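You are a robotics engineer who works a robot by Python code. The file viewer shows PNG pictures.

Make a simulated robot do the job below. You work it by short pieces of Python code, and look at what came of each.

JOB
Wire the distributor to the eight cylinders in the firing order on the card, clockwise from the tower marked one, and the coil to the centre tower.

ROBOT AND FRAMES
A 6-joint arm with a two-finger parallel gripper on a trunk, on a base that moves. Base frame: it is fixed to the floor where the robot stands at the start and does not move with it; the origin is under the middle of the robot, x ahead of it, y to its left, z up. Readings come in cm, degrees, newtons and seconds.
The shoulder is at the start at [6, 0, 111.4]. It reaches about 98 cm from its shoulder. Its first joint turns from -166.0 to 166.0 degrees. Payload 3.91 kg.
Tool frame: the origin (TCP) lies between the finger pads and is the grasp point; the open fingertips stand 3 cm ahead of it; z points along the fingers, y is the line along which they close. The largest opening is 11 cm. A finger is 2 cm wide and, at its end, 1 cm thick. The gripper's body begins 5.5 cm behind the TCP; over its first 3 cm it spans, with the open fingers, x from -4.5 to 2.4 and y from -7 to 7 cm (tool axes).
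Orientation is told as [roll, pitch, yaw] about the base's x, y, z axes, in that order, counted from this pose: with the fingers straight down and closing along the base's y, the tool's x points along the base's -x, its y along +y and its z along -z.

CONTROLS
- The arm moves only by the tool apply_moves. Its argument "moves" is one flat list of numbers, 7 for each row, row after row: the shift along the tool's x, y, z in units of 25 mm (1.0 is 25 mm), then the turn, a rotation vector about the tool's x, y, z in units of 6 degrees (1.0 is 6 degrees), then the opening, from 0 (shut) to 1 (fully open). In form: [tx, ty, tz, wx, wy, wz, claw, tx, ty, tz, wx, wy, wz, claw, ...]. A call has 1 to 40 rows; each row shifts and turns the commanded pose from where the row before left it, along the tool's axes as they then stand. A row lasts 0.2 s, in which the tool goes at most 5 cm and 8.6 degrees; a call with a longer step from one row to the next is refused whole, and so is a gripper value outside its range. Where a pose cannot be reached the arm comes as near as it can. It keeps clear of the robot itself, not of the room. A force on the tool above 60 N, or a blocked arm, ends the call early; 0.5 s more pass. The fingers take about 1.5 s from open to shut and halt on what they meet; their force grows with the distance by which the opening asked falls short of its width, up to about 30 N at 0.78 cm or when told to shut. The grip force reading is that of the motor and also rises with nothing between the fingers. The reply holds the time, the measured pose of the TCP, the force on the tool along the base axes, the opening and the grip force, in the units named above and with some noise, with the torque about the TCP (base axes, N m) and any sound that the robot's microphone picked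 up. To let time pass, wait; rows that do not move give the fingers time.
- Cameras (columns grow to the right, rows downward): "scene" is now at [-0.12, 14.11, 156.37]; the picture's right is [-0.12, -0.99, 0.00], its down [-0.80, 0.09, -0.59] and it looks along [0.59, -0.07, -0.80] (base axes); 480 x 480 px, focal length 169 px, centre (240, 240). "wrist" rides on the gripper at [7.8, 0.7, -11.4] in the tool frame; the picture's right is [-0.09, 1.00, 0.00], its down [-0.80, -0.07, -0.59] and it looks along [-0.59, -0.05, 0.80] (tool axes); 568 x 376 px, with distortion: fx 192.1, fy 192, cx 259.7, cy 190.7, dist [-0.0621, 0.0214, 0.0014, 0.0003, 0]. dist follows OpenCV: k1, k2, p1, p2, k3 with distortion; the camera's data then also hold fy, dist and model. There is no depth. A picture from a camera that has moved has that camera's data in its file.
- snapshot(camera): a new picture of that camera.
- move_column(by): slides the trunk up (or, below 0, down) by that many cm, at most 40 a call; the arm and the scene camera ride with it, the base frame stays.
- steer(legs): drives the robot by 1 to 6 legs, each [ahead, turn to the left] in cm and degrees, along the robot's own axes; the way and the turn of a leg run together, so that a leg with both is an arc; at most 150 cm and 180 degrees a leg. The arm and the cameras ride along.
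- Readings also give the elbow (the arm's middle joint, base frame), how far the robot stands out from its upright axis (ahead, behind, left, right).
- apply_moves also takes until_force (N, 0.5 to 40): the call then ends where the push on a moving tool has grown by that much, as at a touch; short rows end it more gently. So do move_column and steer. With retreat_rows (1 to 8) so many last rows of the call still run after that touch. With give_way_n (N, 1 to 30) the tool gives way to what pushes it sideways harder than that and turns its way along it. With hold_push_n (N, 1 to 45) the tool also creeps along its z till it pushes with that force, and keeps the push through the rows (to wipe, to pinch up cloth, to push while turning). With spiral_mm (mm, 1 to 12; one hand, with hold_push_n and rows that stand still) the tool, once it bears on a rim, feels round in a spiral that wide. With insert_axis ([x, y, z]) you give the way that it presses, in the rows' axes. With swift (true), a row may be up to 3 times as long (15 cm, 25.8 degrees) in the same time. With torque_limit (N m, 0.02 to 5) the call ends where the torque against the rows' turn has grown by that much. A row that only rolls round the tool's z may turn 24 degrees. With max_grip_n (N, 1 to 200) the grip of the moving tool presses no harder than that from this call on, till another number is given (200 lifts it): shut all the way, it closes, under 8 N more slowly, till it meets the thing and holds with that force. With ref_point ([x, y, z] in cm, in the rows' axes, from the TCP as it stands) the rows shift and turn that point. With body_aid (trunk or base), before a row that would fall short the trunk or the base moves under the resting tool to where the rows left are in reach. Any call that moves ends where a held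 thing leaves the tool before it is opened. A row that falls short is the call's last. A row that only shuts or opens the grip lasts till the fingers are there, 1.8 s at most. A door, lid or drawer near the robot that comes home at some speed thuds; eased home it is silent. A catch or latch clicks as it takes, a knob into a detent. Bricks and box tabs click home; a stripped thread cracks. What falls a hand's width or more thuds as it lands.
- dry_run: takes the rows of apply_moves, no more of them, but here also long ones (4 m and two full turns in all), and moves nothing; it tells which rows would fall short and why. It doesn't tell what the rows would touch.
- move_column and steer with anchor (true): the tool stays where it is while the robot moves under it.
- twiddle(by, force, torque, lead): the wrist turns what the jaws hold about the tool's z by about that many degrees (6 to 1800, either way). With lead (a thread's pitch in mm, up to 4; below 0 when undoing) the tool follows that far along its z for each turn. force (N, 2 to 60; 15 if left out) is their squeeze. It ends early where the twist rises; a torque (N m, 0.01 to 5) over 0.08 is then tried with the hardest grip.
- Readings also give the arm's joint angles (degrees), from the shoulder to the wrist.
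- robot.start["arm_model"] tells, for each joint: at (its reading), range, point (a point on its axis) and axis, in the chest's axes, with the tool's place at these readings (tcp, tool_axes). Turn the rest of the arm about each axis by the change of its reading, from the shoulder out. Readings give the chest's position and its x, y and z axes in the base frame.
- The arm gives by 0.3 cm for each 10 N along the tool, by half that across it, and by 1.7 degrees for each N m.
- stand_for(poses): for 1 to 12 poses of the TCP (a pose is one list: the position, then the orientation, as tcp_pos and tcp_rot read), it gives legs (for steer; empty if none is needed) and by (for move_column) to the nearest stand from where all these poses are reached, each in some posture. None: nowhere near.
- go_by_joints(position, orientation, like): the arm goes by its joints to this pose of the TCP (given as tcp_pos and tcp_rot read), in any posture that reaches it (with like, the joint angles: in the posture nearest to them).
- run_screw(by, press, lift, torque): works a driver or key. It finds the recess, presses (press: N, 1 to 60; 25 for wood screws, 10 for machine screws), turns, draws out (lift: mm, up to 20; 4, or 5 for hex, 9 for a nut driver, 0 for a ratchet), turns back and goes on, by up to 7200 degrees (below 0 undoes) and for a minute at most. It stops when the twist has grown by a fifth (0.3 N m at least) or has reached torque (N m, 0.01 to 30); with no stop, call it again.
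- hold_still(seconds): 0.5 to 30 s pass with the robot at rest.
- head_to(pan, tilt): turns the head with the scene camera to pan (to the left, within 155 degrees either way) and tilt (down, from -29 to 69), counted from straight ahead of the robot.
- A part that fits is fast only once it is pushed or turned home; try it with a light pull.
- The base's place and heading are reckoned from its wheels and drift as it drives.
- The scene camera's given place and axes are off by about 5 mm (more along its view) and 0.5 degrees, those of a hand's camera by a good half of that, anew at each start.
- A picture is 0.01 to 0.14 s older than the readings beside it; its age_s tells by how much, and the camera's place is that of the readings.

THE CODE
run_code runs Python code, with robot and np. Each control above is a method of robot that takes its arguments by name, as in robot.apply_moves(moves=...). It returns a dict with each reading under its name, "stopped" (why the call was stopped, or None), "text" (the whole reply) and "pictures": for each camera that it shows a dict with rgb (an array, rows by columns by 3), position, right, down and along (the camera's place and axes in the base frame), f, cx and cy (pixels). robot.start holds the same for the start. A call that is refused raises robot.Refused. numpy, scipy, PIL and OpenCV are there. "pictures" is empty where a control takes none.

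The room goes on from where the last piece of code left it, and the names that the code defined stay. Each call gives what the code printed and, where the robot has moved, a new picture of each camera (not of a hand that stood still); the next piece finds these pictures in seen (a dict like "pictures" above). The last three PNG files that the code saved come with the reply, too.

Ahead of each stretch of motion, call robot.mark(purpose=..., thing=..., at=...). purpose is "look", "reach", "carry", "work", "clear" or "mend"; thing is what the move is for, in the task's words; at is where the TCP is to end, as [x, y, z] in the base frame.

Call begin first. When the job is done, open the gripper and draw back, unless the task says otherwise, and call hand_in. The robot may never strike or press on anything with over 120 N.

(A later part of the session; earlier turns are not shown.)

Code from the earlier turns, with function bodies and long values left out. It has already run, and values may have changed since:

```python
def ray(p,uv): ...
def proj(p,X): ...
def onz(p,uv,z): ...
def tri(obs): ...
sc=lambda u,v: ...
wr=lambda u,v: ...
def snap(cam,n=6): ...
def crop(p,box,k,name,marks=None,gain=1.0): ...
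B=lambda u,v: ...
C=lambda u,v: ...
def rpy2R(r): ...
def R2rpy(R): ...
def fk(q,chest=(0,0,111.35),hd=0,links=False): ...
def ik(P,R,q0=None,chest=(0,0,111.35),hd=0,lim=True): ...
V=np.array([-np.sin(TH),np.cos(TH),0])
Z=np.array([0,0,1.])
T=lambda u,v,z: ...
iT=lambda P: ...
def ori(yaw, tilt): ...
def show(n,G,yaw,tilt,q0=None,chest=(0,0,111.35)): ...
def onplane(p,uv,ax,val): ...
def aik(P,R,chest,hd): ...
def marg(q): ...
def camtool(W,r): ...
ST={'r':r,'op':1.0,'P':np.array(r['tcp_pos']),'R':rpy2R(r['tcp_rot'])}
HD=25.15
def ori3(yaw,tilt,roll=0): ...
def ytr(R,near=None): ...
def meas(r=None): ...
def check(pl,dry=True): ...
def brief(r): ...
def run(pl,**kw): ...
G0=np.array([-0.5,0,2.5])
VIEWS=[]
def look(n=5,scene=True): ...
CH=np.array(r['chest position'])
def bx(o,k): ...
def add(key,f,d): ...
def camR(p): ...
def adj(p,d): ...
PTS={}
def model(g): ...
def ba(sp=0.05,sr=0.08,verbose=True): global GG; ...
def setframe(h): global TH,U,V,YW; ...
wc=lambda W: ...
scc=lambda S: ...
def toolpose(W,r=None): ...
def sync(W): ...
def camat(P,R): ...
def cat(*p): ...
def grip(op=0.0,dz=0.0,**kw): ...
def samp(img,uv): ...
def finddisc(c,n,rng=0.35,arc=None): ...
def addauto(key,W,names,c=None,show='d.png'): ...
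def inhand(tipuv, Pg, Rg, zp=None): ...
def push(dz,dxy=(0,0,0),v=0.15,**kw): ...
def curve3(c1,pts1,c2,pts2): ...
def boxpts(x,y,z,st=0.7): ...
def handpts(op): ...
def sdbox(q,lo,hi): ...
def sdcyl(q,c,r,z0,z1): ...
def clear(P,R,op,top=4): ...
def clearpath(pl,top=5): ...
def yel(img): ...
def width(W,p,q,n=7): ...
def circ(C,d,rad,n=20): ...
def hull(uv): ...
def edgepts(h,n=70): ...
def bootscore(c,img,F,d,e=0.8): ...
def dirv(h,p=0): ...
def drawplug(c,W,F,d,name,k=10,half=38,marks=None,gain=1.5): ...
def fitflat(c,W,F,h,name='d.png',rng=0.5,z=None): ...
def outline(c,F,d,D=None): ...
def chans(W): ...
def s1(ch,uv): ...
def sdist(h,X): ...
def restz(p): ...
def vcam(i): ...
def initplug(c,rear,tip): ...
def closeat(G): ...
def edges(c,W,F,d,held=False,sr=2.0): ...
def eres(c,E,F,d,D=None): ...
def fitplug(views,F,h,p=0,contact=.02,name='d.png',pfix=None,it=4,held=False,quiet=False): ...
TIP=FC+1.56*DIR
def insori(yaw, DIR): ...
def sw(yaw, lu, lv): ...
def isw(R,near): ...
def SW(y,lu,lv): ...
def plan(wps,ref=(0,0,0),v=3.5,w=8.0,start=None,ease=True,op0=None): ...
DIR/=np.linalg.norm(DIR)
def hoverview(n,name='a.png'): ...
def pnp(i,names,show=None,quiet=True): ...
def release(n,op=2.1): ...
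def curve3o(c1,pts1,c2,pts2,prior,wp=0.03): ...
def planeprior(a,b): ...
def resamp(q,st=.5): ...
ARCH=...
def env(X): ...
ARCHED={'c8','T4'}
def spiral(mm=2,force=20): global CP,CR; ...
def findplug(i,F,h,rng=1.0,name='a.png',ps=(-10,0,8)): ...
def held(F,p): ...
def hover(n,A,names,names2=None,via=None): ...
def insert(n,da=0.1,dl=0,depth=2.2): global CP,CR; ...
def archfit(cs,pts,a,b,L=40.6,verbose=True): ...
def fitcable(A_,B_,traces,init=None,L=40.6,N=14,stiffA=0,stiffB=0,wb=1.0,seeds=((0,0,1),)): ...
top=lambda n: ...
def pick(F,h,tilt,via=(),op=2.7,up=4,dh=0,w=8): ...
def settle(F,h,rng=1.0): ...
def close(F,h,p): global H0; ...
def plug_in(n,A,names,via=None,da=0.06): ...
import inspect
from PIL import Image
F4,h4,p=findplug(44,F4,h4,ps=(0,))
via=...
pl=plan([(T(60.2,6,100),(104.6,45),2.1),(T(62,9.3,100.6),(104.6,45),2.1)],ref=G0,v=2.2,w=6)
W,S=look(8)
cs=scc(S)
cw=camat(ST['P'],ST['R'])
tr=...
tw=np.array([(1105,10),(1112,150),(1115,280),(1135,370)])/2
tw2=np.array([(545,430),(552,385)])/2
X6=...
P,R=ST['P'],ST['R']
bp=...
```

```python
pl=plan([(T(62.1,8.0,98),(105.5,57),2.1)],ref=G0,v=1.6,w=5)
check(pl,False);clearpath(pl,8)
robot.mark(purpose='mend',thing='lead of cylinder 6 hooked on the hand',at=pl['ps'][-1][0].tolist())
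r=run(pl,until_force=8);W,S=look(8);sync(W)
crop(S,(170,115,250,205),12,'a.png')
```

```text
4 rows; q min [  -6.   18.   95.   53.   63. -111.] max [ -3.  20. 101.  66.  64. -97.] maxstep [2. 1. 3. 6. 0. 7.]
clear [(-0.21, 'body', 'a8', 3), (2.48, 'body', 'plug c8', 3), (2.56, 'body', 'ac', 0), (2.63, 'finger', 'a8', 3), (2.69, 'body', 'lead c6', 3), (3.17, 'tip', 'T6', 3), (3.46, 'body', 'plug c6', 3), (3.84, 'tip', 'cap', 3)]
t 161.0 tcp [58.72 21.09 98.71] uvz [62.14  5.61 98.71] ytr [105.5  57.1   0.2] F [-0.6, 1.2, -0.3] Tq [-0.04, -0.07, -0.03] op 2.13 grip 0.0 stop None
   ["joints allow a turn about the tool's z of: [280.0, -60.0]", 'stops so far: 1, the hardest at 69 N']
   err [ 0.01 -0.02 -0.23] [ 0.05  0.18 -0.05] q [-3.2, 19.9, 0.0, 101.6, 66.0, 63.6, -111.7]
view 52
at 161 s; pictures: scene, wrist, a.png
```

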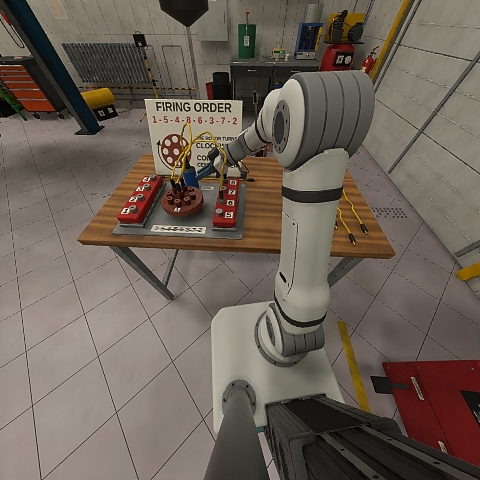

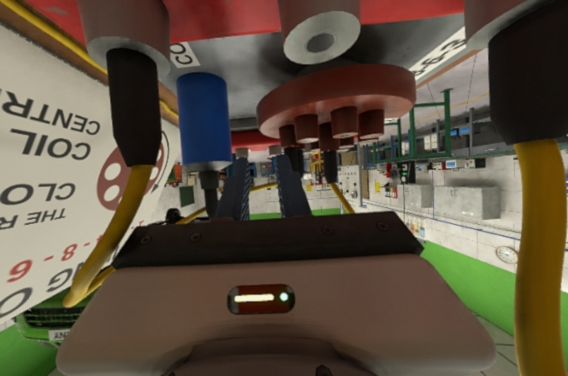

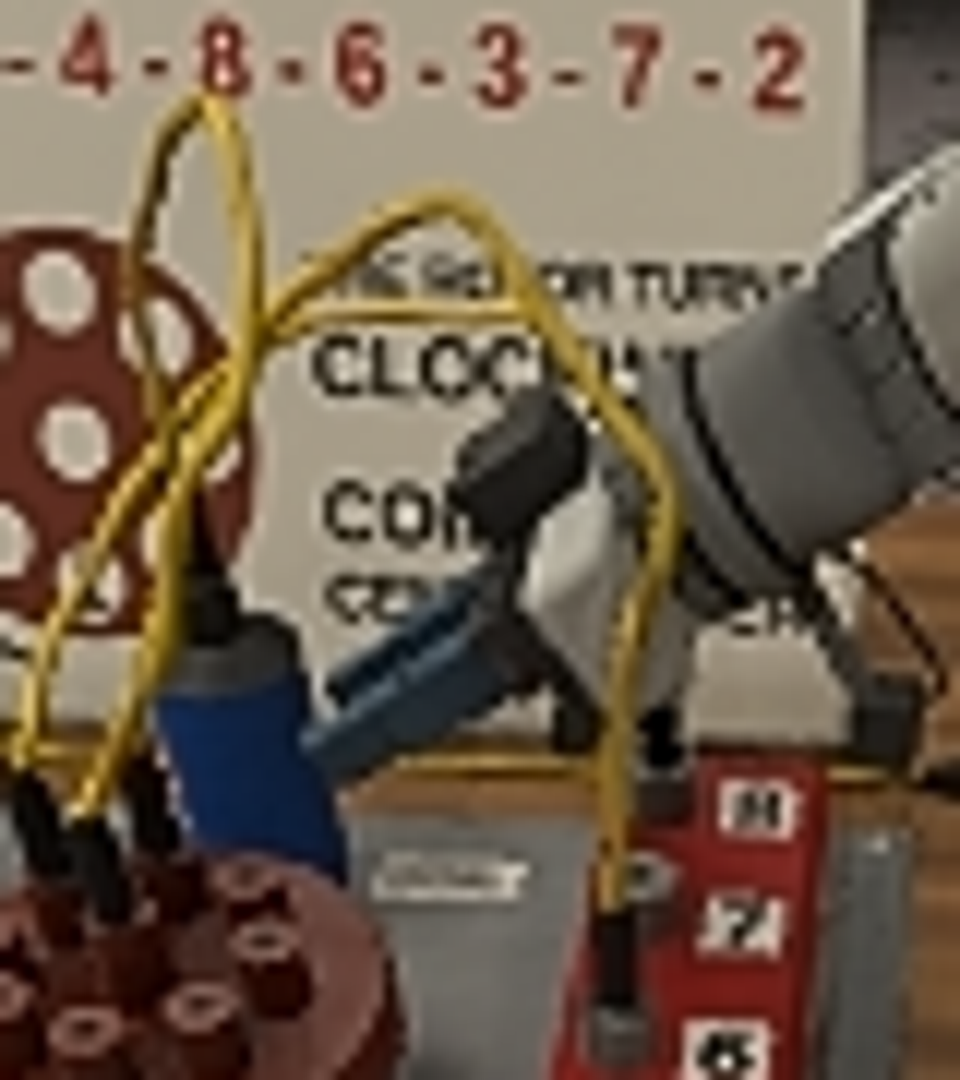

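```python
pl=plan([(T(62.1,3.5,97.8),(105,61),2.1),(T(61.6,-7,99),(100,56),2.1)],ref=G0,v=2.0,w=5)
check(pl,False);clearpath(pl,8)
robot.mark(purpose='clear',thing='leads at the right bank',at=pl['ps'][-1][0].tolist())
r=run(pl,until_force=5);W,S=look(8);sync(W)
crop(S,(150,105,270,215),8,'a.png')
```

```text
10 rows; q min [  -2.   14.  102.   61.   65. -119.] max [  14.   20.  107.   69.   72. -113.] maxstep [2. 1. 1. 2. 2. 3.]
clear [(-0.2, 'body', 'a8', 0), (0.94, 'finger', 'plug c8', 3), (1.28, 'finger', 'a8', 3), (1.42, 'tip', 'plug c8', 4), (1.74, 'body', 'plug c8', 1), (1.8, 'tip', 'a8', 4), (2.46, 'tip', 'c7', 4), (2.67, 'body', 'lead c6', 0)]
t 167.9 tcp [61.78  6.46 99.85] uvz [61.41 -9.32 99.85] ytr [99.9 56.2 -0.1] F [-0.5, -1.0, 0.6] Tq [-0.02, -0.03, 0.0] op 2.13 grip 0.0 stop None
   ["joints allow a turn about the tool's z of: [280.0, -50.0]", 'stops so far: 1, the hardest at 69 N']
   err [-0.    0.02 -0.13] [ 0.22 -0.07 -0.07] q [13.8, 14.2, 0.0, 107.3, 60.7, 72.0, -116.5]
view 53
at 168 s; pictures: scene, wrist, a.png
```

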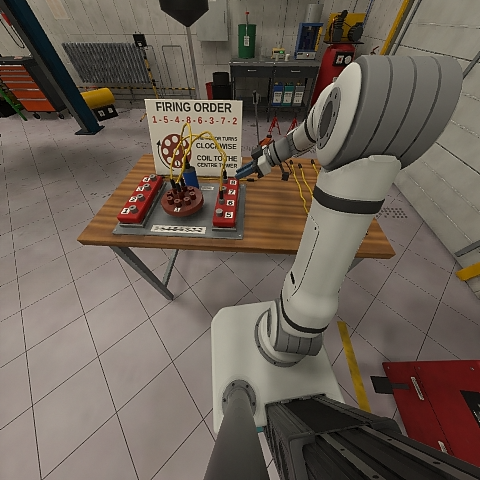

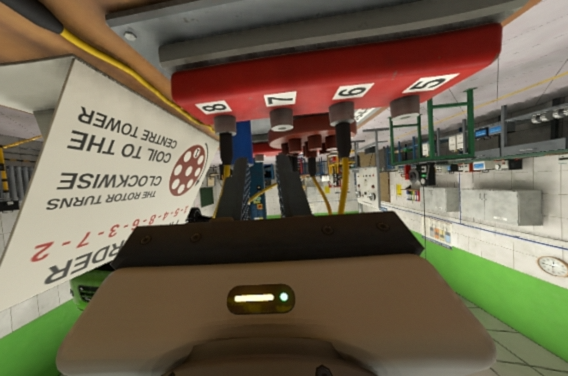

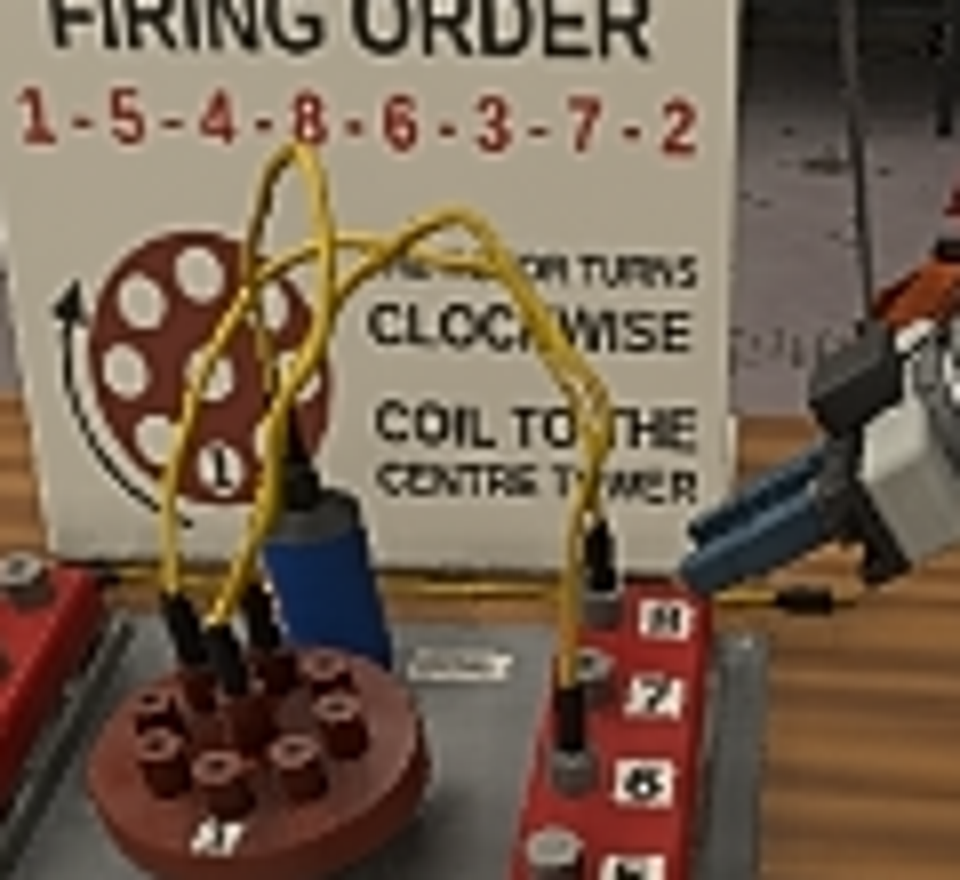

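```python
ARCH['a6']=resamp(iT(X6));ARCHED+=['c6','T5'] if isinstance(ARCHED,list) else []
print(ARCHED)
via=[(T(59,-16,101),(80,28),2.6),(T(53,-31,96),(35,-22),3.0)]
pl=pick(F4,h4,45,via=via,op=3.0)
robot.mark(purpose='reach',thing='near plug of the next lead',at=pl['ps'][-1][0].tolist())
r=run(pl)
if not r['stopped']:
    F,h,p=settle(F4,h4)
    S=snap('scene',5);VIEWS[-1]['S']=S
    crop(S,(120,90,300,250),5,'b.png')
```

```text
Traceback (most recent call last):
  File "code97", line 1, in <module>
    ARCH['a6']=resamp(iT(X6));ARCHED+=['c6','T5'] if isinstance(ARCHED,list) else []
                              ^^^^^^^^^^^^^^^^^^^^^^^^^^^^^^^^^^^^^^^^^^^^^^^^^^^^^^
TypeError: unsupported operand type(s) for +=: 'set' and 'list'
at 168 s; pictures: none, as the robot has not moved
```

```python
ARCHED|={'c6','T5'}
via=[(T(59,-16,101),(80,28),2.6),(T(53,-31,96),(35,-22),3.0)]
pl=pick(F4,h4,45,via=via,op=3.0)
robot.mark(purpose='reach',thing='near plug of the next lead',at=pl['ps'][-1][0].tolist())
r=run(pl)
if not r['stopped']:
    F,h,p=settle(F4,h4)
    S=snap('scene',5);VIEWS[-1]['S']=S
    crop(S,(120,90,300,250),5,'b.png')
```

```text
19 rows; q min [  13.    1.   99.  -11.   64. -113.] max [ 23.  28. 107.  58.  98. -12.] maxstep [2. 5. 1. 7. 4. 9.]
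clear [(0.16, 'tip', 'table', 18), (2.14, 'finger', 'table', 18), (3.63, 'body', 'table', 18), (5.89, 'tip', 'plug c8', 0), (5.92, 'tip', 'bankR', 0)]
t 172.2 tcp [ 58.1  -22.2   88.97] uvz [ 50.63 -36.13  88.97] ytr [ 17.1 -45.4  -0.4] F [0.1, 0.0, 0.7] Tq [-0.01, 0.0, -0.03] op 2.93 grip 0.0 stop None
   ["joints allow a turn about the tool's z of: [180.0, -160.0]", 'stops so far: 1, the hardest at 69 N']
   err [ 0.08 -0.17  0.05] [-0.52  0.26 -0.21] q [23.4, 27.5, 0.0, 100.7, -11.2, 96.1, -11.8]
view 54
plug front [ 47.51 -36.2   86.72] heading from u -177.4 pitch 0.8 above rest -0.00 rms 0.153 [103]
G0 [ 49.05 -36.27  86.93] wanted [ 49.43 -36.12  86.72]
at 172 s; pictures: scene, wrist, a.png, b.png
```

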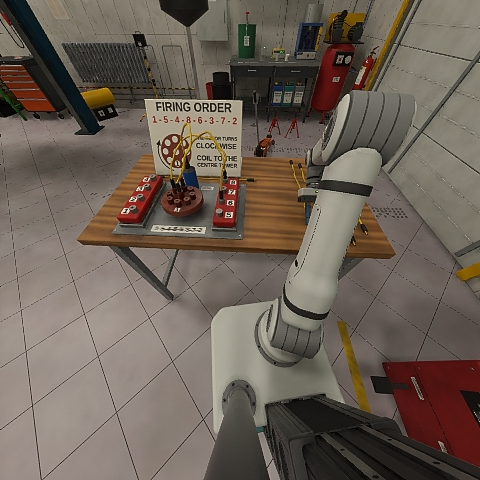

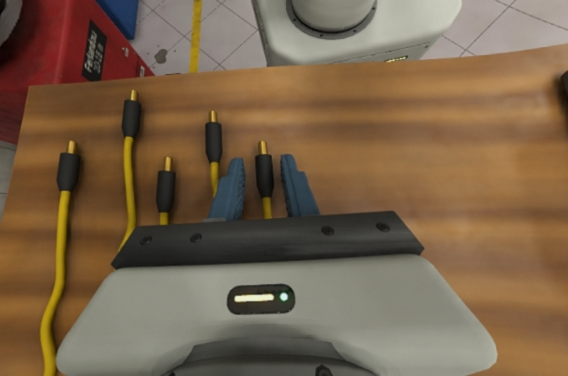

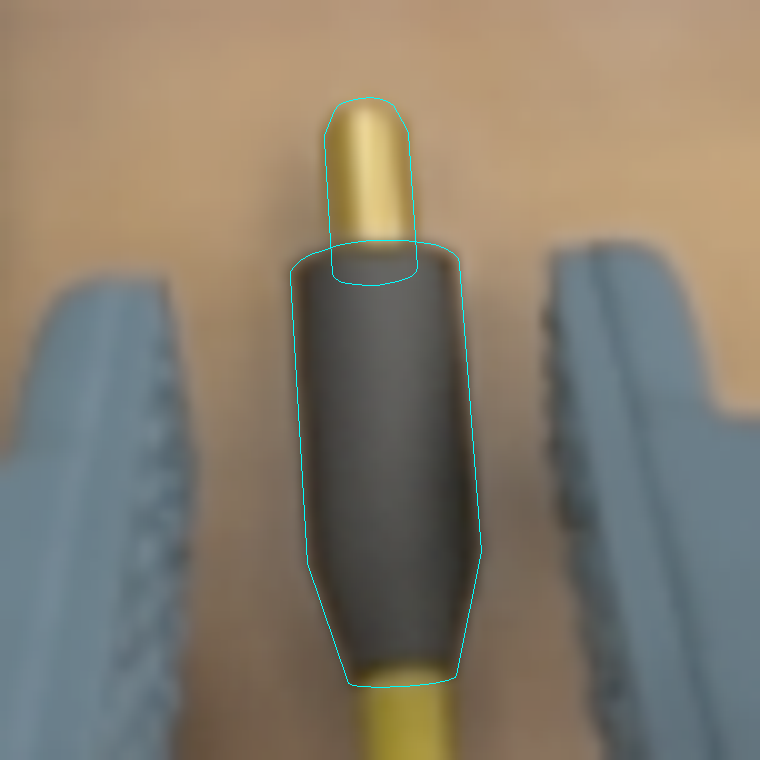

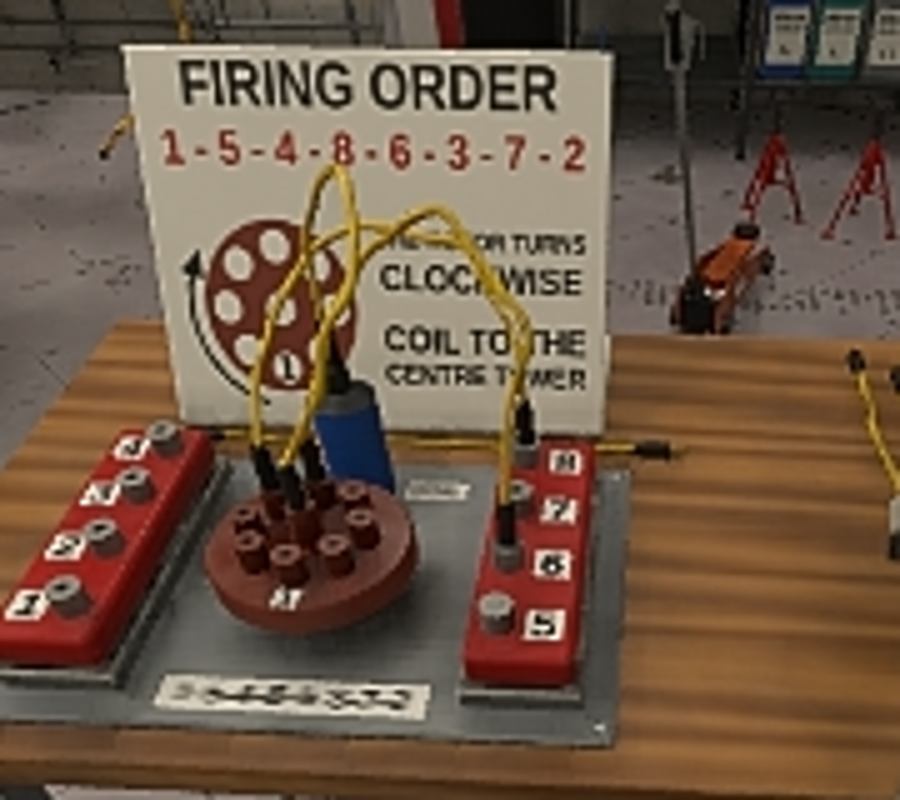

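```python
c,Wv=vcam(54);NP={}
for k,(a,b) in dict(L5=((214,161),(212,111)),L6=((165,210),(168,156)),L7=((129,137),(134,90)),L8=((65,190),(73,141))).items():
    F_,h_=initplug(c,a,b);F_,h_,p_=findplug(54,F_,h_,ps=(0,),name=None);NP[k]=(F_,h_);print(k,iT(F_),h_-YW)
def insfeas(n,al,yws,excl=()):
    for yw in yws:
        R=ori3(YW+yw,al);d=np.array([np.sin(np.radians(al)),0,np.cos(np.radians(al))]);tip=G0+3.48*d
        P=PTS[n]-1.7*Z-R@tip;q=aik(P,R,CH,HD)
        print(n,'al',al,'yaw',yw,[x for x in clear(P,R,1.3,7) if x[2]!=n][:4],None if q is None else q.round(0))
for al in (65,72):
    insfeas('c4',al,(-50,-40,-30,-20,-10,0,10,20,30))
insfeas('T3',45,(-40,-20,0,20))
```

```text
plug front [ 44.32 -40.74  86.74] heading from u -176.9 pitch -0.6 above rest -0.00 rms 0.126 [100]
L5 [ 44.32 -40.74  86.74] -176.8500169385091
plug front [ 48.6  -44.87  86.77] heading from u -181.1 pitch -0.7 above rest 0.02 rms 0.162 [103]
L6 [ 48.6  -44.87  86.77] -181.1305678653812
plug front [ 41.46 -48.97  86.83] heading from u -180.9 pitch -2.3 above rest 0.01 rms 0.172 [98]
L7 [ 41.46 -48.97  86.83] -180.921883492847
plug front [ 46.46 -54.99  86.81] heading from u -180.4 pitch -1.4 above rest 0.03 rms 0.214 [99]
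L8 [ 46.46 -54.99  86.81] -180.39687763131366
c4 al 65 yaw -50 [(2.25, 'tip', 'bankL'), (2.33, 'finger', 'c3'), (2.7, 'tip', 'c3'), (3.43, 'finger', 'bankL')] None
c4 al 65 yaw -40 [(2.13, 'finger', 'c3'), (2.25, 'tip', 'bankL'), (2.48, 'tip', 'c3'), (2.92, 'body', 'c2')] [-50.  70.  18. -65. 101.  93.]
c4 al 65 yaw -30 [(1.47, 'cam', 'bankL'), (2.06, 'finger', 'c3'), (2.25, 'tip', 'bankL'), (2.4, 'tip', 'c3')] [-50.  55.  47. -65.  86. 102.]
c4 al 65 yaw -20 [(-0.52, 'cam', 'bankL'), (2.15, 'finger', 'c3'), (2.25, 'tip', 'bankL'), (2.49, 'tip', 'c3')] [-50.  48.  61. -69.  74. 104.]
c4 al 65 yaw -10 [(-0.52, 'cam', 'bankL'), (1.12, 'cam', 'c1'), (1.54, 'cam', 'c2'), (2.25, 'tip', 'bankL')] [-49.  42.  72. -73.  63. 106.]
c4 al 65 yaw 0 [(-0.87, 'cam', 'c1'), (-0.52, 'cam', 'bankL'), (1.13, 'cam', 'c2'), (2.25, 'tip', 'bankL')] [-48.  37.  81. -79.  52. 107.]
c4 al 65 yaw 10 [(-0.52, 'cam', 'bankL'), (-0.26, 'cam', 'c1'), (1.28, 'cam', 'c2'), (2.25, 'tip', 'bankL')] [-46.  33.  88. -87.  41. 110.]
c4 al 65 yaw 20 [(0.84, 'cam', 'bankL'), (1.6, 'cam', 'cap'), (1.94, 'body', 'plug T4'), (2.15, 'finger', 'c3')] [-43.  30.  94. -97.  30. 114.]
c4 al 65 yaw 30 [(-1.22, 'cam', 'cap'), (0.12, 'body', 'plug T4'), (0.14, 'body', 'a8'), (1.2, 'cam', 'T2')] [ -40.   28.   97. -114.   20.  125.]
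c4 al 72 yaw -50 [(2.09, 'finger', 'c3'), (2.23, 'tip', 'bankL'), (2.56, 'tip', 'c3'), (3.08, 'body', 'c2')] None
c4 al 72 yaw -40 [(1.78, 'finger', 'c3'), (2.07, 'body', 'c2'), (2.23, 'tip', 'bankL'), (2.33, 'tip', 'c3')] [-51.  69.  24. -71. 100.  96.]
c4 al 72 yaw -30 [(0.9, 'cam', 'bankL'), (1.64, 'finger', 'c3'), (1.87, 'body', 'c2'), (2.23, 'tip', 'bankL')] [-51.  56.  49. -72.  87. 105.]
c4 al 72 yaw -20 [(-1.37, 'cam', 'bankL'), (1.69, 'finger', 'c3'), (1.99, 'body', 'c3'), (2.15, 'body', 'c2')] [-51.  49.  64. -76.  76. 109.]
c4 al 72 yaw -10 [(-2.48, 'cam', 'bankL'), (1.12, 'cam', 'c1'), (1.17, 'cam', 'c2'), (1.77, 'finger', 'c3')] [-50.  43.  75. -82.  65. 113.]
c4 al 72 yaw 0 [(-2.48, 'cam', 'bankL'), (-0.9, 'cam', 'c1'), (0.68, 'cam', 'c2'), (1.77, 'body', 'c3')] [-49.  38.  84. -90.  55. 117.]
c4 al 72 yaw 10 [(-2.05, 'cam', 'bankL'), (-0.26, 'cam', 'c1'), (0.85, 'cam', 'c2'), (1.77, 'finger', 'c3')] [ -47.   34.   91. -100.   45.  122.]
c4 al 72 yaw 20 [(0.46, 'cam', 'bankL'), (1.6, 'cam', 'cap'), (1.69, 'finger', 'c3'), (1.94, 'body', 'plug T4')] [ -44.   31.   97. -114.   36.  130.]
c4 al 72 yaw 30 [(-1.35, 'cam', 'cap'), (-0.29, 'body', 'plug T4'), (0.17, 'body', 'a8'), (1.2, 'cam', 'T2')] [ -40.   29.  100. -134.   28.  144.]
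T3 al 45 yaw -40 [(0.7, 'tip', 'T2'), (1.88, 'tip', 'plug T4'), (2.07, 'tip', 'TC'), (2.09, 'tip', 'plug TC')] [-51.  31.  80. -44.  83. 112.]
T3 al 45 yaw -20 [(0.92, 'tip', 'T2'), (1.9, 'tip', 'TC'), (1.93, 'tip', 'plug TC'), (2.07, 'tip', 'plug T4')] [-51.  23.  93. -50.  66. 103.]
T3 al 45 yaw 0 [(1.26, 'tip', 'T2'), (1.78, 'tip', 'TC'), (1.78, 'tip', 'plug T4'), (1.92, 'finger', 'plug TC')] [-48.  15. 103. -54.  49.  92.]
T3 al 45 yaw 20 [(0.44, 'body', 'ac'), (1.25, 'tip', 'plug T4'), (1.29, 'finger', 'plug TC'), (1.48, 'tip', 'T2')] [-44.  10. 111. -52.  30.  74.]
at 172 s; pictures: none, as the robot has not moved
```

```python
print(close(F,h,0))
A=insori(YW-8,DIR);print(A)
def tract(pl,Q,L=40.6):
    Q=np.array(Q,float);out=[]
    for P,R in pl['ps']:
        d=R@DIR;e=iT(P+R@TIP-4.8*d-3*d)   # lead 3 cm behind the boot
        Le=np.sqrt(max((L-3.5)**2-(e[2]-86.7)**2,1));v=Q-e[:2];n=np.linalg.norm(v)
        if n>Le: Q=e[:2]+v*Le/n
        out.append(np.r_[Q,np.degrees(np.arctan2(v[1],v[0]))])
    return np.array(out)
LP=PTS['T3']+6.8*Z-0.9*dirv(A[0])
pl=plan([(T(46,-35.5,92),(17,-42)),(T(34,-28,102),(17,-22)),(T(35,-7,102),(14,10)),(T(44,12.5,102),(8,33)),(LP,(A[0],A[1]-7,0))],ref=G0,v=4.2,w=8)
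check(pl,False);clearpath(pl,8);tq=tract(pl,(91.1,-34))
for (P,R),q in zip(pl['ps'],tq): print(iT(P+R@G0).round(1),np.round(ytr(R,10)),q.round(1))
```

```text
t 173.0 tcp [ 58.23 -22.02  88.85] uvz [ 50.8  -35.99  88.85] ytr [ 17.1 -45.3  -0.4] F [0.0, 0.0, 0.1] Tq [0.03, 0.0, 0.01] op 1.33 grip 29.9 stop None
   ["joints allow a turn about the tool's z of: [180.0, -160.0]", 'stops so far: 1, the hardest at 69 N']
   err [-0.07  0.04  0.04] [ 0.11 -0.1  -0.05] q [23.1, 28.0, 0.0, 100.0, -10.9, 96.1, -11.6]
view 55
held shift [0.09 0.04] FC [0.86 0.04 3.92] DIR [0.7  0.   0.71] alpha 44.7 face beyond finger corner 0.63 axis over low corner 0.60
True
(6.6, np.float64(44.72500557804034), np.float64(-3.2958137054080445e-10))
21 rows; q min [-54. -27.  91. -39.  62. -14.] max [ 24.  25. 126.   1.  99.  85.] maxstep [11.  8.  5.  6.  5. 12.]
clear [(1.85, 'tip', 'table', 0), (3.05, 'tip', 'plug TC', 20), (3.31, 'tip', 'ac', 20), (3.85, 'finger', 'table', 0), (4.26, 'tip', 'plug T4', 20), (4.42, 'tip', 'a8', 20), (4.73, 'body', 'ac', 20), (4.76, 'finger', 'ac', 20)]
[ 48.4 -36.   88.5] [ 17. -44.  -0.] [ 89.7 -34.1   2.7]
[ 46.2 -35.6  91.8] [ 17. -42.  -0.] [ 87.2 -34.2   1.9]
[ 43.6 -34.6  94.6] [ 17. -39.   0.] [ 84.  -34.2   0.4]
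[ 40.9 -33.3  97.1] [ 17. -36.   0.] [ 80.5 -34.1  -1.5]
[ 38.1 -31.7  99.4] [ 17. -32.   0.] [ 76.7 -33.8  -3.8]
[ 35.5 -29.7 101.3] [ 17. -27.   0.] [ 72.8 -33.4  -6.5]
[ 33.6 -26.9 102. ] [ 17. -19.  -0.] [ 69.8 -32.8 -10.6]
[ 33.2 -23.  102. ] [ 17. -12.  -0.] [ 68.  -32.3 -16.8]
[ 33.3 -18.9 102. ] [16. -6. -0.] [ 66.4 -31.6 -23.2]
[ 33.6 -14.8 102. ] [15. -0. -0.] [ 64.8 -30.7 -29.5]
[ 34.2 -10.8 102. ] [15.  5. -0.] [ 63.1 -29.5 -35.5]
[ 35.1  -6.8 102. ] [14. 10.  0.] [ 61.4 -28.  -41.5]
[ 36.3  -2.9 102. ] [13. 15.  0.] [ 60.  -26.4 -47.4]
[ 37.7   0.9 102. ] [12. 20. -0.] [ 58.6 -24.6 -53.1]
[ 39.4   4.6 102. ] [10. 25. -0.] [ 57.3 -22.5 -58.7]
[ 41.3   8.3 102. ] [ 9. 29. -0.] [ 56.3 -20.3 -64.2]
[ 43.5  11.7 102. ] [ 8. 32. -0.] [ 55.4 -18.  -69.6]
[ 46.3  14.7 102. ] [ 7. 35.  0.] [ 54.9 -16.  -75.6]
[ 49.9  16.6 101.9] [ 7. 37.  0.] [ 54.7 -14.8 -82.3]
[ 52.4  17.6 101.8] [ 7. 37.  0.] [ 54.7 -14.1 -86.9]
[ 53.7  18.1 101.8] [ 7. 38.  0.] [ 54.7 -13.7 -89.2]
at 173 s; pictures: scene, wrist, a.png
```

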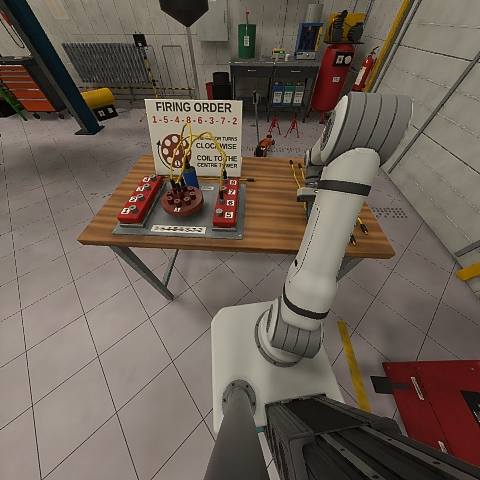

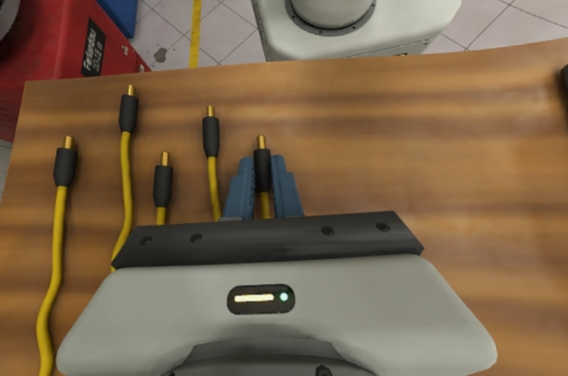

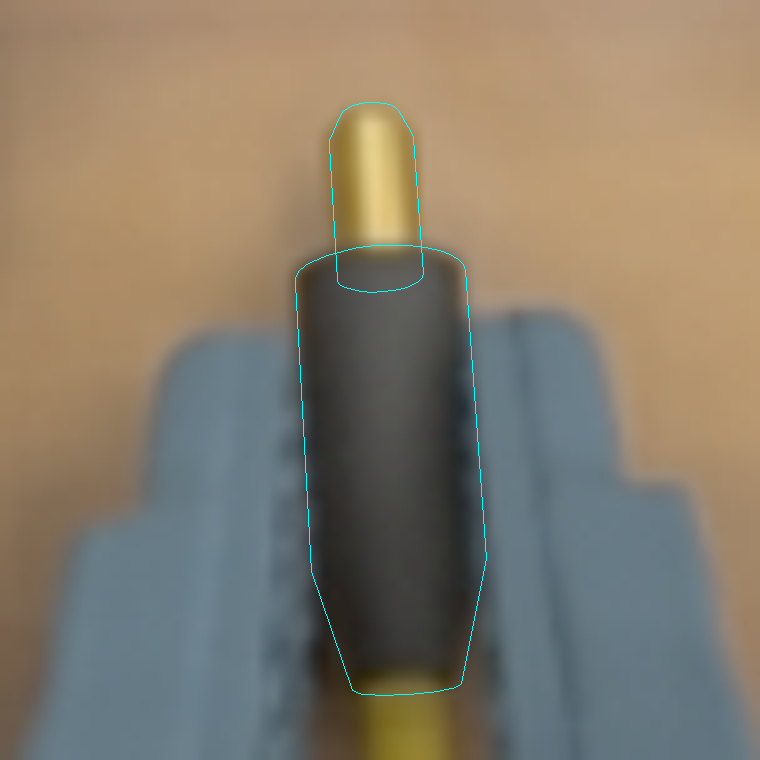

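```python
LP=PTS['T3']+5.9*Z-0.9*dirv(A[0])-0.3*V
pl=plan([(T(46,-35.5,92),(17,-42)),(T(34,-28,102),(17,-22)),(T(35,-7,101.5),(14,8)),(T(44,12,100.8),(8,32)),(LP,(A[0],A[1]-7,0))],ref=G0,v=4.0,w=8)
check(pl,True);clearpath(pl,4)
txt=robot.dry_run(moves=pl['rows'].ravel().tolist())['text']
if 'short' not in txt or 'no row' in txt.lower() or 'none' in txt.lower():
    print('go')
print(txt)
```

```text
22 rows; q min [-53. -26.  93. -40.  61. -14.] max [ 24.  25. 126.   1.  99.  86.] maxstep [10.  8.  5.  6.  5. 11.]
would fall short: row 8, 9, 10, 11, 12, 13, 14, 15, 16, 17, 18, 19 (row 8: the arm would meet the robot's body; short by 2.6 cm and 5.0 degrees; another posture of the arm reaches the last pose; with body_aid the robot looks for a place from which the rows are in reach)
clear [(1.76, 'tip', 'table', 0), (2.33, 'tip', 'plug TC', 21), (2.62, 'tip', 'ac', 21), (3.6, 'tip', 'plug T4', 21)]
would fall short: row 8, 9, 10, 11, 12, 13, 14, 15, 16, 17, 18, 19 (row 8: the arm would meet the robot's body; short by 2.6 cm and 5.0 degrees; another posture of the arm reaches the last pose; with body_aid the robot looks for a place from which the rows are in reach)
at 173 s; pictures: scene, wrist
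```

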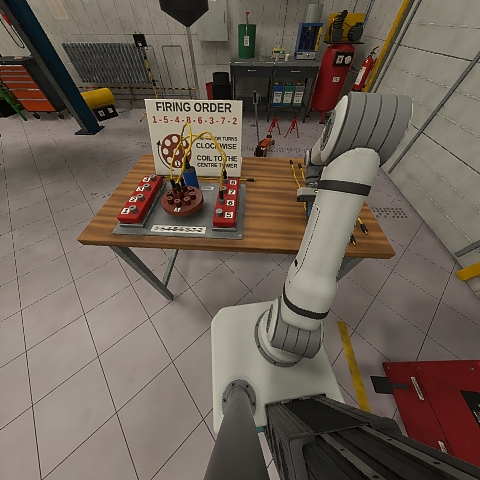

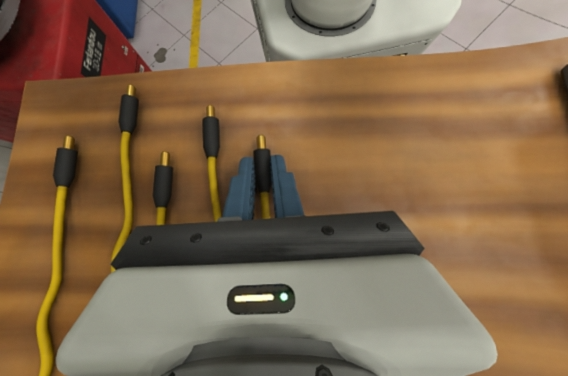

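```python
def dry(pl):
    t=robot.dry_run(moves=pl['rows'][:40].ravel().tolist())['text'];print(t);return not t.startswith('would fall short: row')
pl=plan([(T(46,-35.5,92),(17,-44)),(T(35,-28,102),(17,-40)),(T(35.5,-7,101.5),(14,-16)),(T(44,12,100.8),(8,24)),(LP,(A[0],A[1]-7,0))],ref=G0,v=4.0,w=8)
check(pl,False);clearpath(pl,4);ok=dry(pl);print(tract(pl,(91.1,-34))[-1])
for (P,R) in pl['ps']: print(iT(P+R@G0).round(1),np.round(ytr(R,10)),aik(P,R,CH,HD).round(0))
```

```text
21 rows; q min [-50. -12.  93. -40.  61. -13.] max [ 24.  25. 119.   8. 108.  83.] maxstep [7. 6. 4. 9. 6. 9.]
clear [(1.81, 'tip', 'table', 0), (2.33, 'tip', 'plug TC', 20), (2.62, 'tip', 'ac', 20), (3.6, 'tip', 'plug T4', 20)]
every row is in reach
[ 56.88 -14.42 -85.29]
[ 48.4 -36.   88.5] [ 17. -45.  -0.] [ 23.  25. 101. -11.  97. -12.]
[ 46.3 -35.6  91.7] [ 17. -44.  -0.] [ 24.  20. 104. -11.  99. -13.]
[ 43.7 -34.7  94.5] [ 17. -43.   0.] [ 23.  14. 107. -10. 101. -13.]
[ 41.2 -33.3  97.2] [ 17. -43.   0.] [ 22.   9. 109. -10. 104. -13.]
[ 38.6 -31.6  99.6] [ 17. -42.   0.] [ 21.   3. 112.  -9. 106. -12.]
[ 36.  -29.4 101.5] [ 17. -41.   0.] [ 18.  -2. 114.  -7. 108. -10.]
[ 34.4 -26.  102. ] [ 17. -38.   0.] [ 14.  -6. 117.  -3. 108.  -5.]
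[ 34.  -22.1 101.9] [ 16. -34.   0.] [  7.  -9. 118.   1. 105.   1.]
[ 34.  -18.2 101.8] [ 16. -30.   0.] [  0. -11. 119.   5. 102.   9.]
[ 34.3 -14.2 101.7] [ 15. -26.   0.] [ -7. -12. 118.   7.  98.  16.]
[ 34.8 -10.3 101.6] [ 15. -21.   0.] [-14. -12. 117.   8.  93.  23.]
[ 35.7  -6.4 101.5] [ 14. -15.  -0.] [-21. -11. 116.   8.  88.  31.]
[ 36.9  -2.6 101.3] [13. -8. -0.] [-28.  -9. 114.   5.  82.  39.]
[ 38.3   1.1 101.2] [12. -0. -1.] [-34.  -7. 112.  -0.  76.  48.]
[ 39.8   4.6 101. ] [10.  7. -1.] [-40.  -5. 110.  -7.  71.  57.]
[ 41.6   8.  100.9] [ 9. 15. -0.] [-45.  -2. 108. -15.  67.  66.]
[ 43.6  11.4 100.8] [ 8. 23. -0.] [-49.   2. 105. -23.  65.  74.]
[ 46.4  14.3 100.8] [ 7. 29.  0.] [-50.   7. 101. -30.  63.  80.]
[ 49.9  16.3 100.8] [ 7. 34.  0.] [-50.  12.  97. -36.  62.  82.]
[ 52.4  17.3 100.9] [ 7. 37.  0.] [-49.  14.  94. -39.  61.  83.]
[ 53.7  17.8 100.9] [ 7. 38.  0.] [-48.  16.  93. -40.  61.  83.]
at 173 s; pictures: scene, wrist
```

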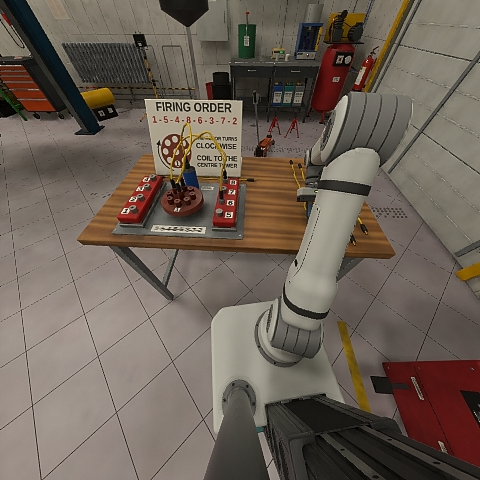

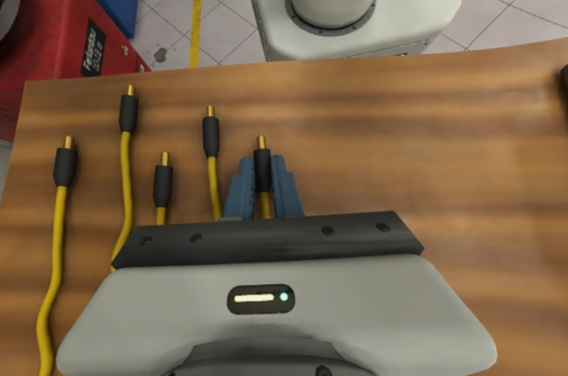

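```python
robot.mark(purpose='carry',thing='plug to the third tower clockwise (cylinder 4)',at=(PTS['T3']+0.55*Z-ori3(*A)@TIP).tolist())
r=run(pl);W,S=look();sync(W)
c=camat(ST['P'],ST['R'])
nm=['T1','T2','T3','T6','T7','T8','c1','c2','c3','c4','c5','c7']
crop(W,(110,0,420,230),4,'a.png',marks=proj(c,[PTS[n] for n in nm]),gain=1.4)
crop(S,(120,90,300,250),5,'b.png')
```

```text
t 177.7 tcp [ 45.37  30.21 102.53] uvz [ 51.52  17.8  102.53] ytr [ 6.9 37.8  0.4] F [-0.1, -0.2, -1.3] Tq [0.03, -0.01, -0.02] op 1.34 grip 29.9 stop None
   ["joints allow a turn about the tool's z of: [80.0, -250.0]", 'stops so far: 1, the hardest at 69 N']
   err [-0.2  -0.28 -0.02] [ 0.4  -0.03  0.31] q [-48.3, 15.1, 0.0, 93.8, -40.1, 60.6, 83.8]
view 56
at 179 s; pictures: scene, wrist, a.png, b.png
```

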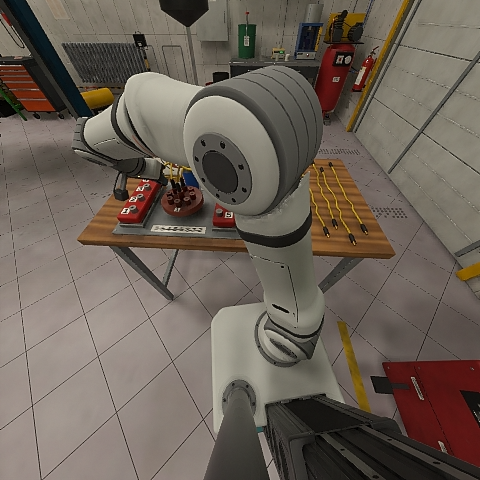

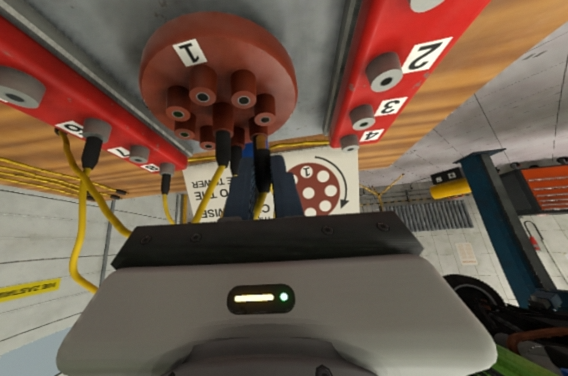

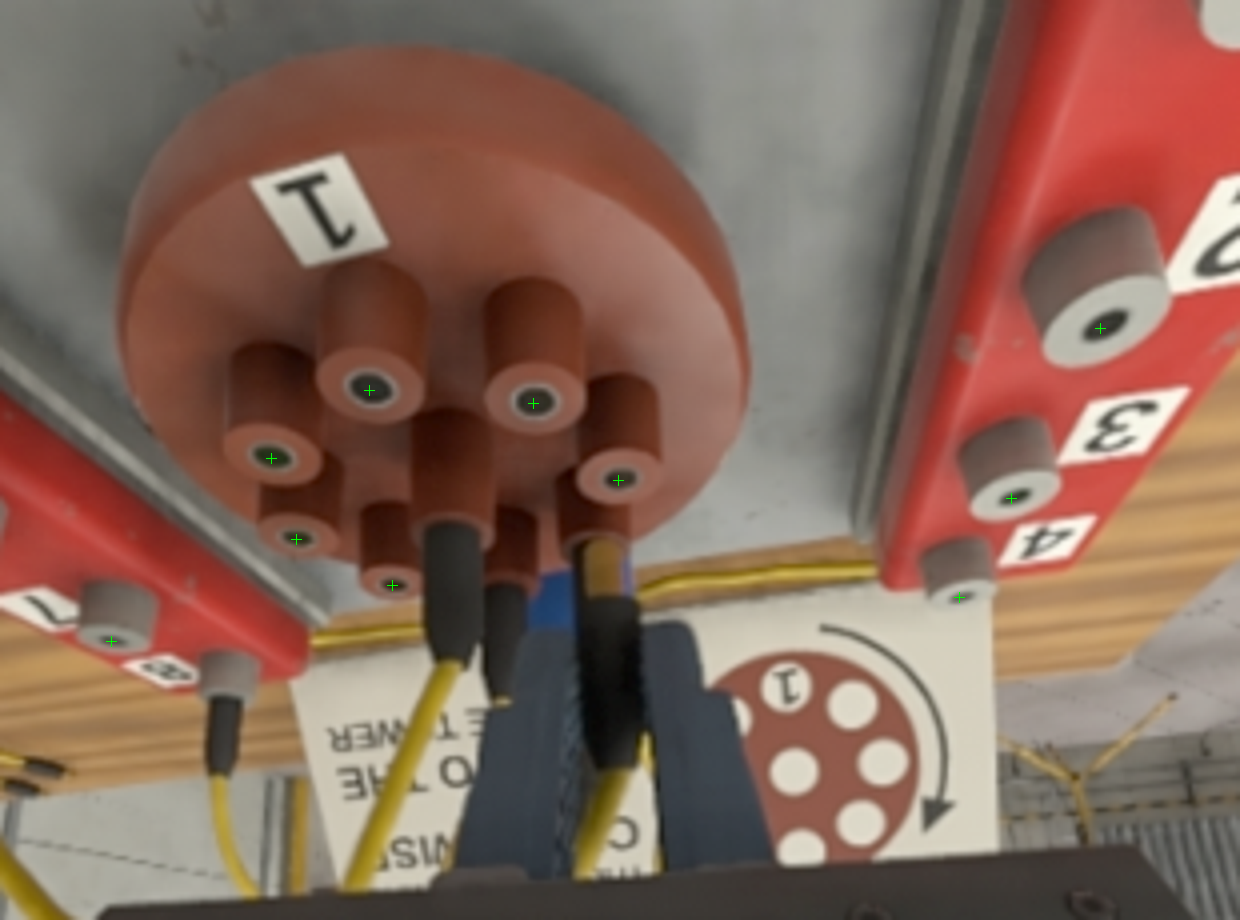

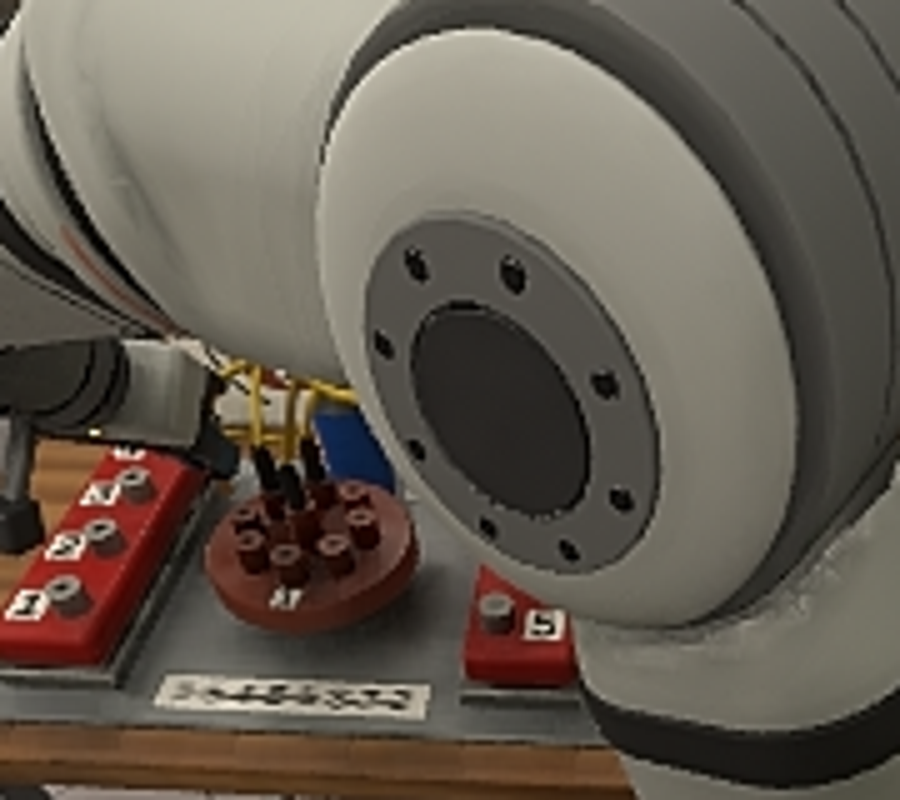

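```python
ok=plug_in('T3',A,['T1','T2','T3','T6','T7','T8','c2','c3','c4','c5','c7'])
```

```text
pnp shift uvz [ 0.05 -0.06 -0.02] [-0.06 -0.01 -0.04] {'T1': 0.1, 'T2': 0.1, 'T3': 0.1, 'T6': 0.1, 'T7': 0.1, 'T8': 0.0, 'c2': 0.2, 'c3': 0.0, 'c4': 0.1, 'c5': 0.1, 'c7': 0.1}
2 rows; q min [-50.  16.  96. -50.  58.  88.] max [-49.  17.  97. -45.  59.  93.] maxstep [1. 1. 2. 5. 1. 5.]
clear [(1.88, 'tip', 'plug TC', 0), (1.98, 'tip', 'plug T4', 1), (2.22, 'tip', 'ac', 0), (2.33, 'tip', 'a8', 1), (2.74, 'tip', 'T3', 1)]
t 182.8 tcp [ 46.02  31.04 100.5 ] uvz [ 52.36  18.44 100.5 ] ytr [ 6.8 44.5 -0.1] F [-0.1, -0.2, -0.8] Tq [0.04, -0.02, 0.01] op 1.34 grip 29.9 stop None
   ["joints allow a turn about the tool's z of: [80.0, -260.0]", 'stops so far: 1, the hardest at 69 N']
   err [-0.21  0.18  0.02] [-0.17  0.21  0.16] q [-49.8, 17.1, 0.0, 97.0, -50.1, 58.2, 92.9]
view 57
tip - socket [ 0.06 -0.01  0.55]
read [-0.04  0.19  0.53]
t 184.7 tcp [46.04 30.88 99.16] uvz [52.34 18.28 99.16] ytr [ 6.5 44.9 -0.4] F [0.1, -1.6, 4.9] Tq [-0.06, -0.12, -0.06] op 1.34 grip 29.9 stop None
   ["joints allow a turn about the tool's z of: [70.0, -260.0]", 'stops so far: 1, the hardest at 69 N']
   err [-0.19  0.02  0.23] [-0.33 -0.22 -0.05] q [-49.9, 17.8, 0.0, 98.3, -51.5, 57.3, 95.0]
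tip [-0.1   0.03 -0.76]
t 186.2 tcp [46.08 30.87 98.22] uvz [52.37 18.26 98.22] ytr [ 6.7 45.4 -0.2] F [3.1, -2.1, 12.4] Tq [0.01, -0.34, -0.03] op 1.34 grip 29.9 stop None
   ["joints allow a turn about the tool's z of: [70.0, -270.0]", 'heard: snap', 'stops so far: 1, the hardest at 69 N']
   err [-0.15  0.01  0.49] [-0.13 -0.7   0.09] q [-50.0, 18.2, 0.0, 99.4, -52.9, 56.5, 96.9]
tip [-0.02  0.02 -1.68]
SNAP
view 58
tip - socket [ 0.03 -0.01 -1.65]
at 186 s; pictures: scene, wrist, a.png, b.png
```

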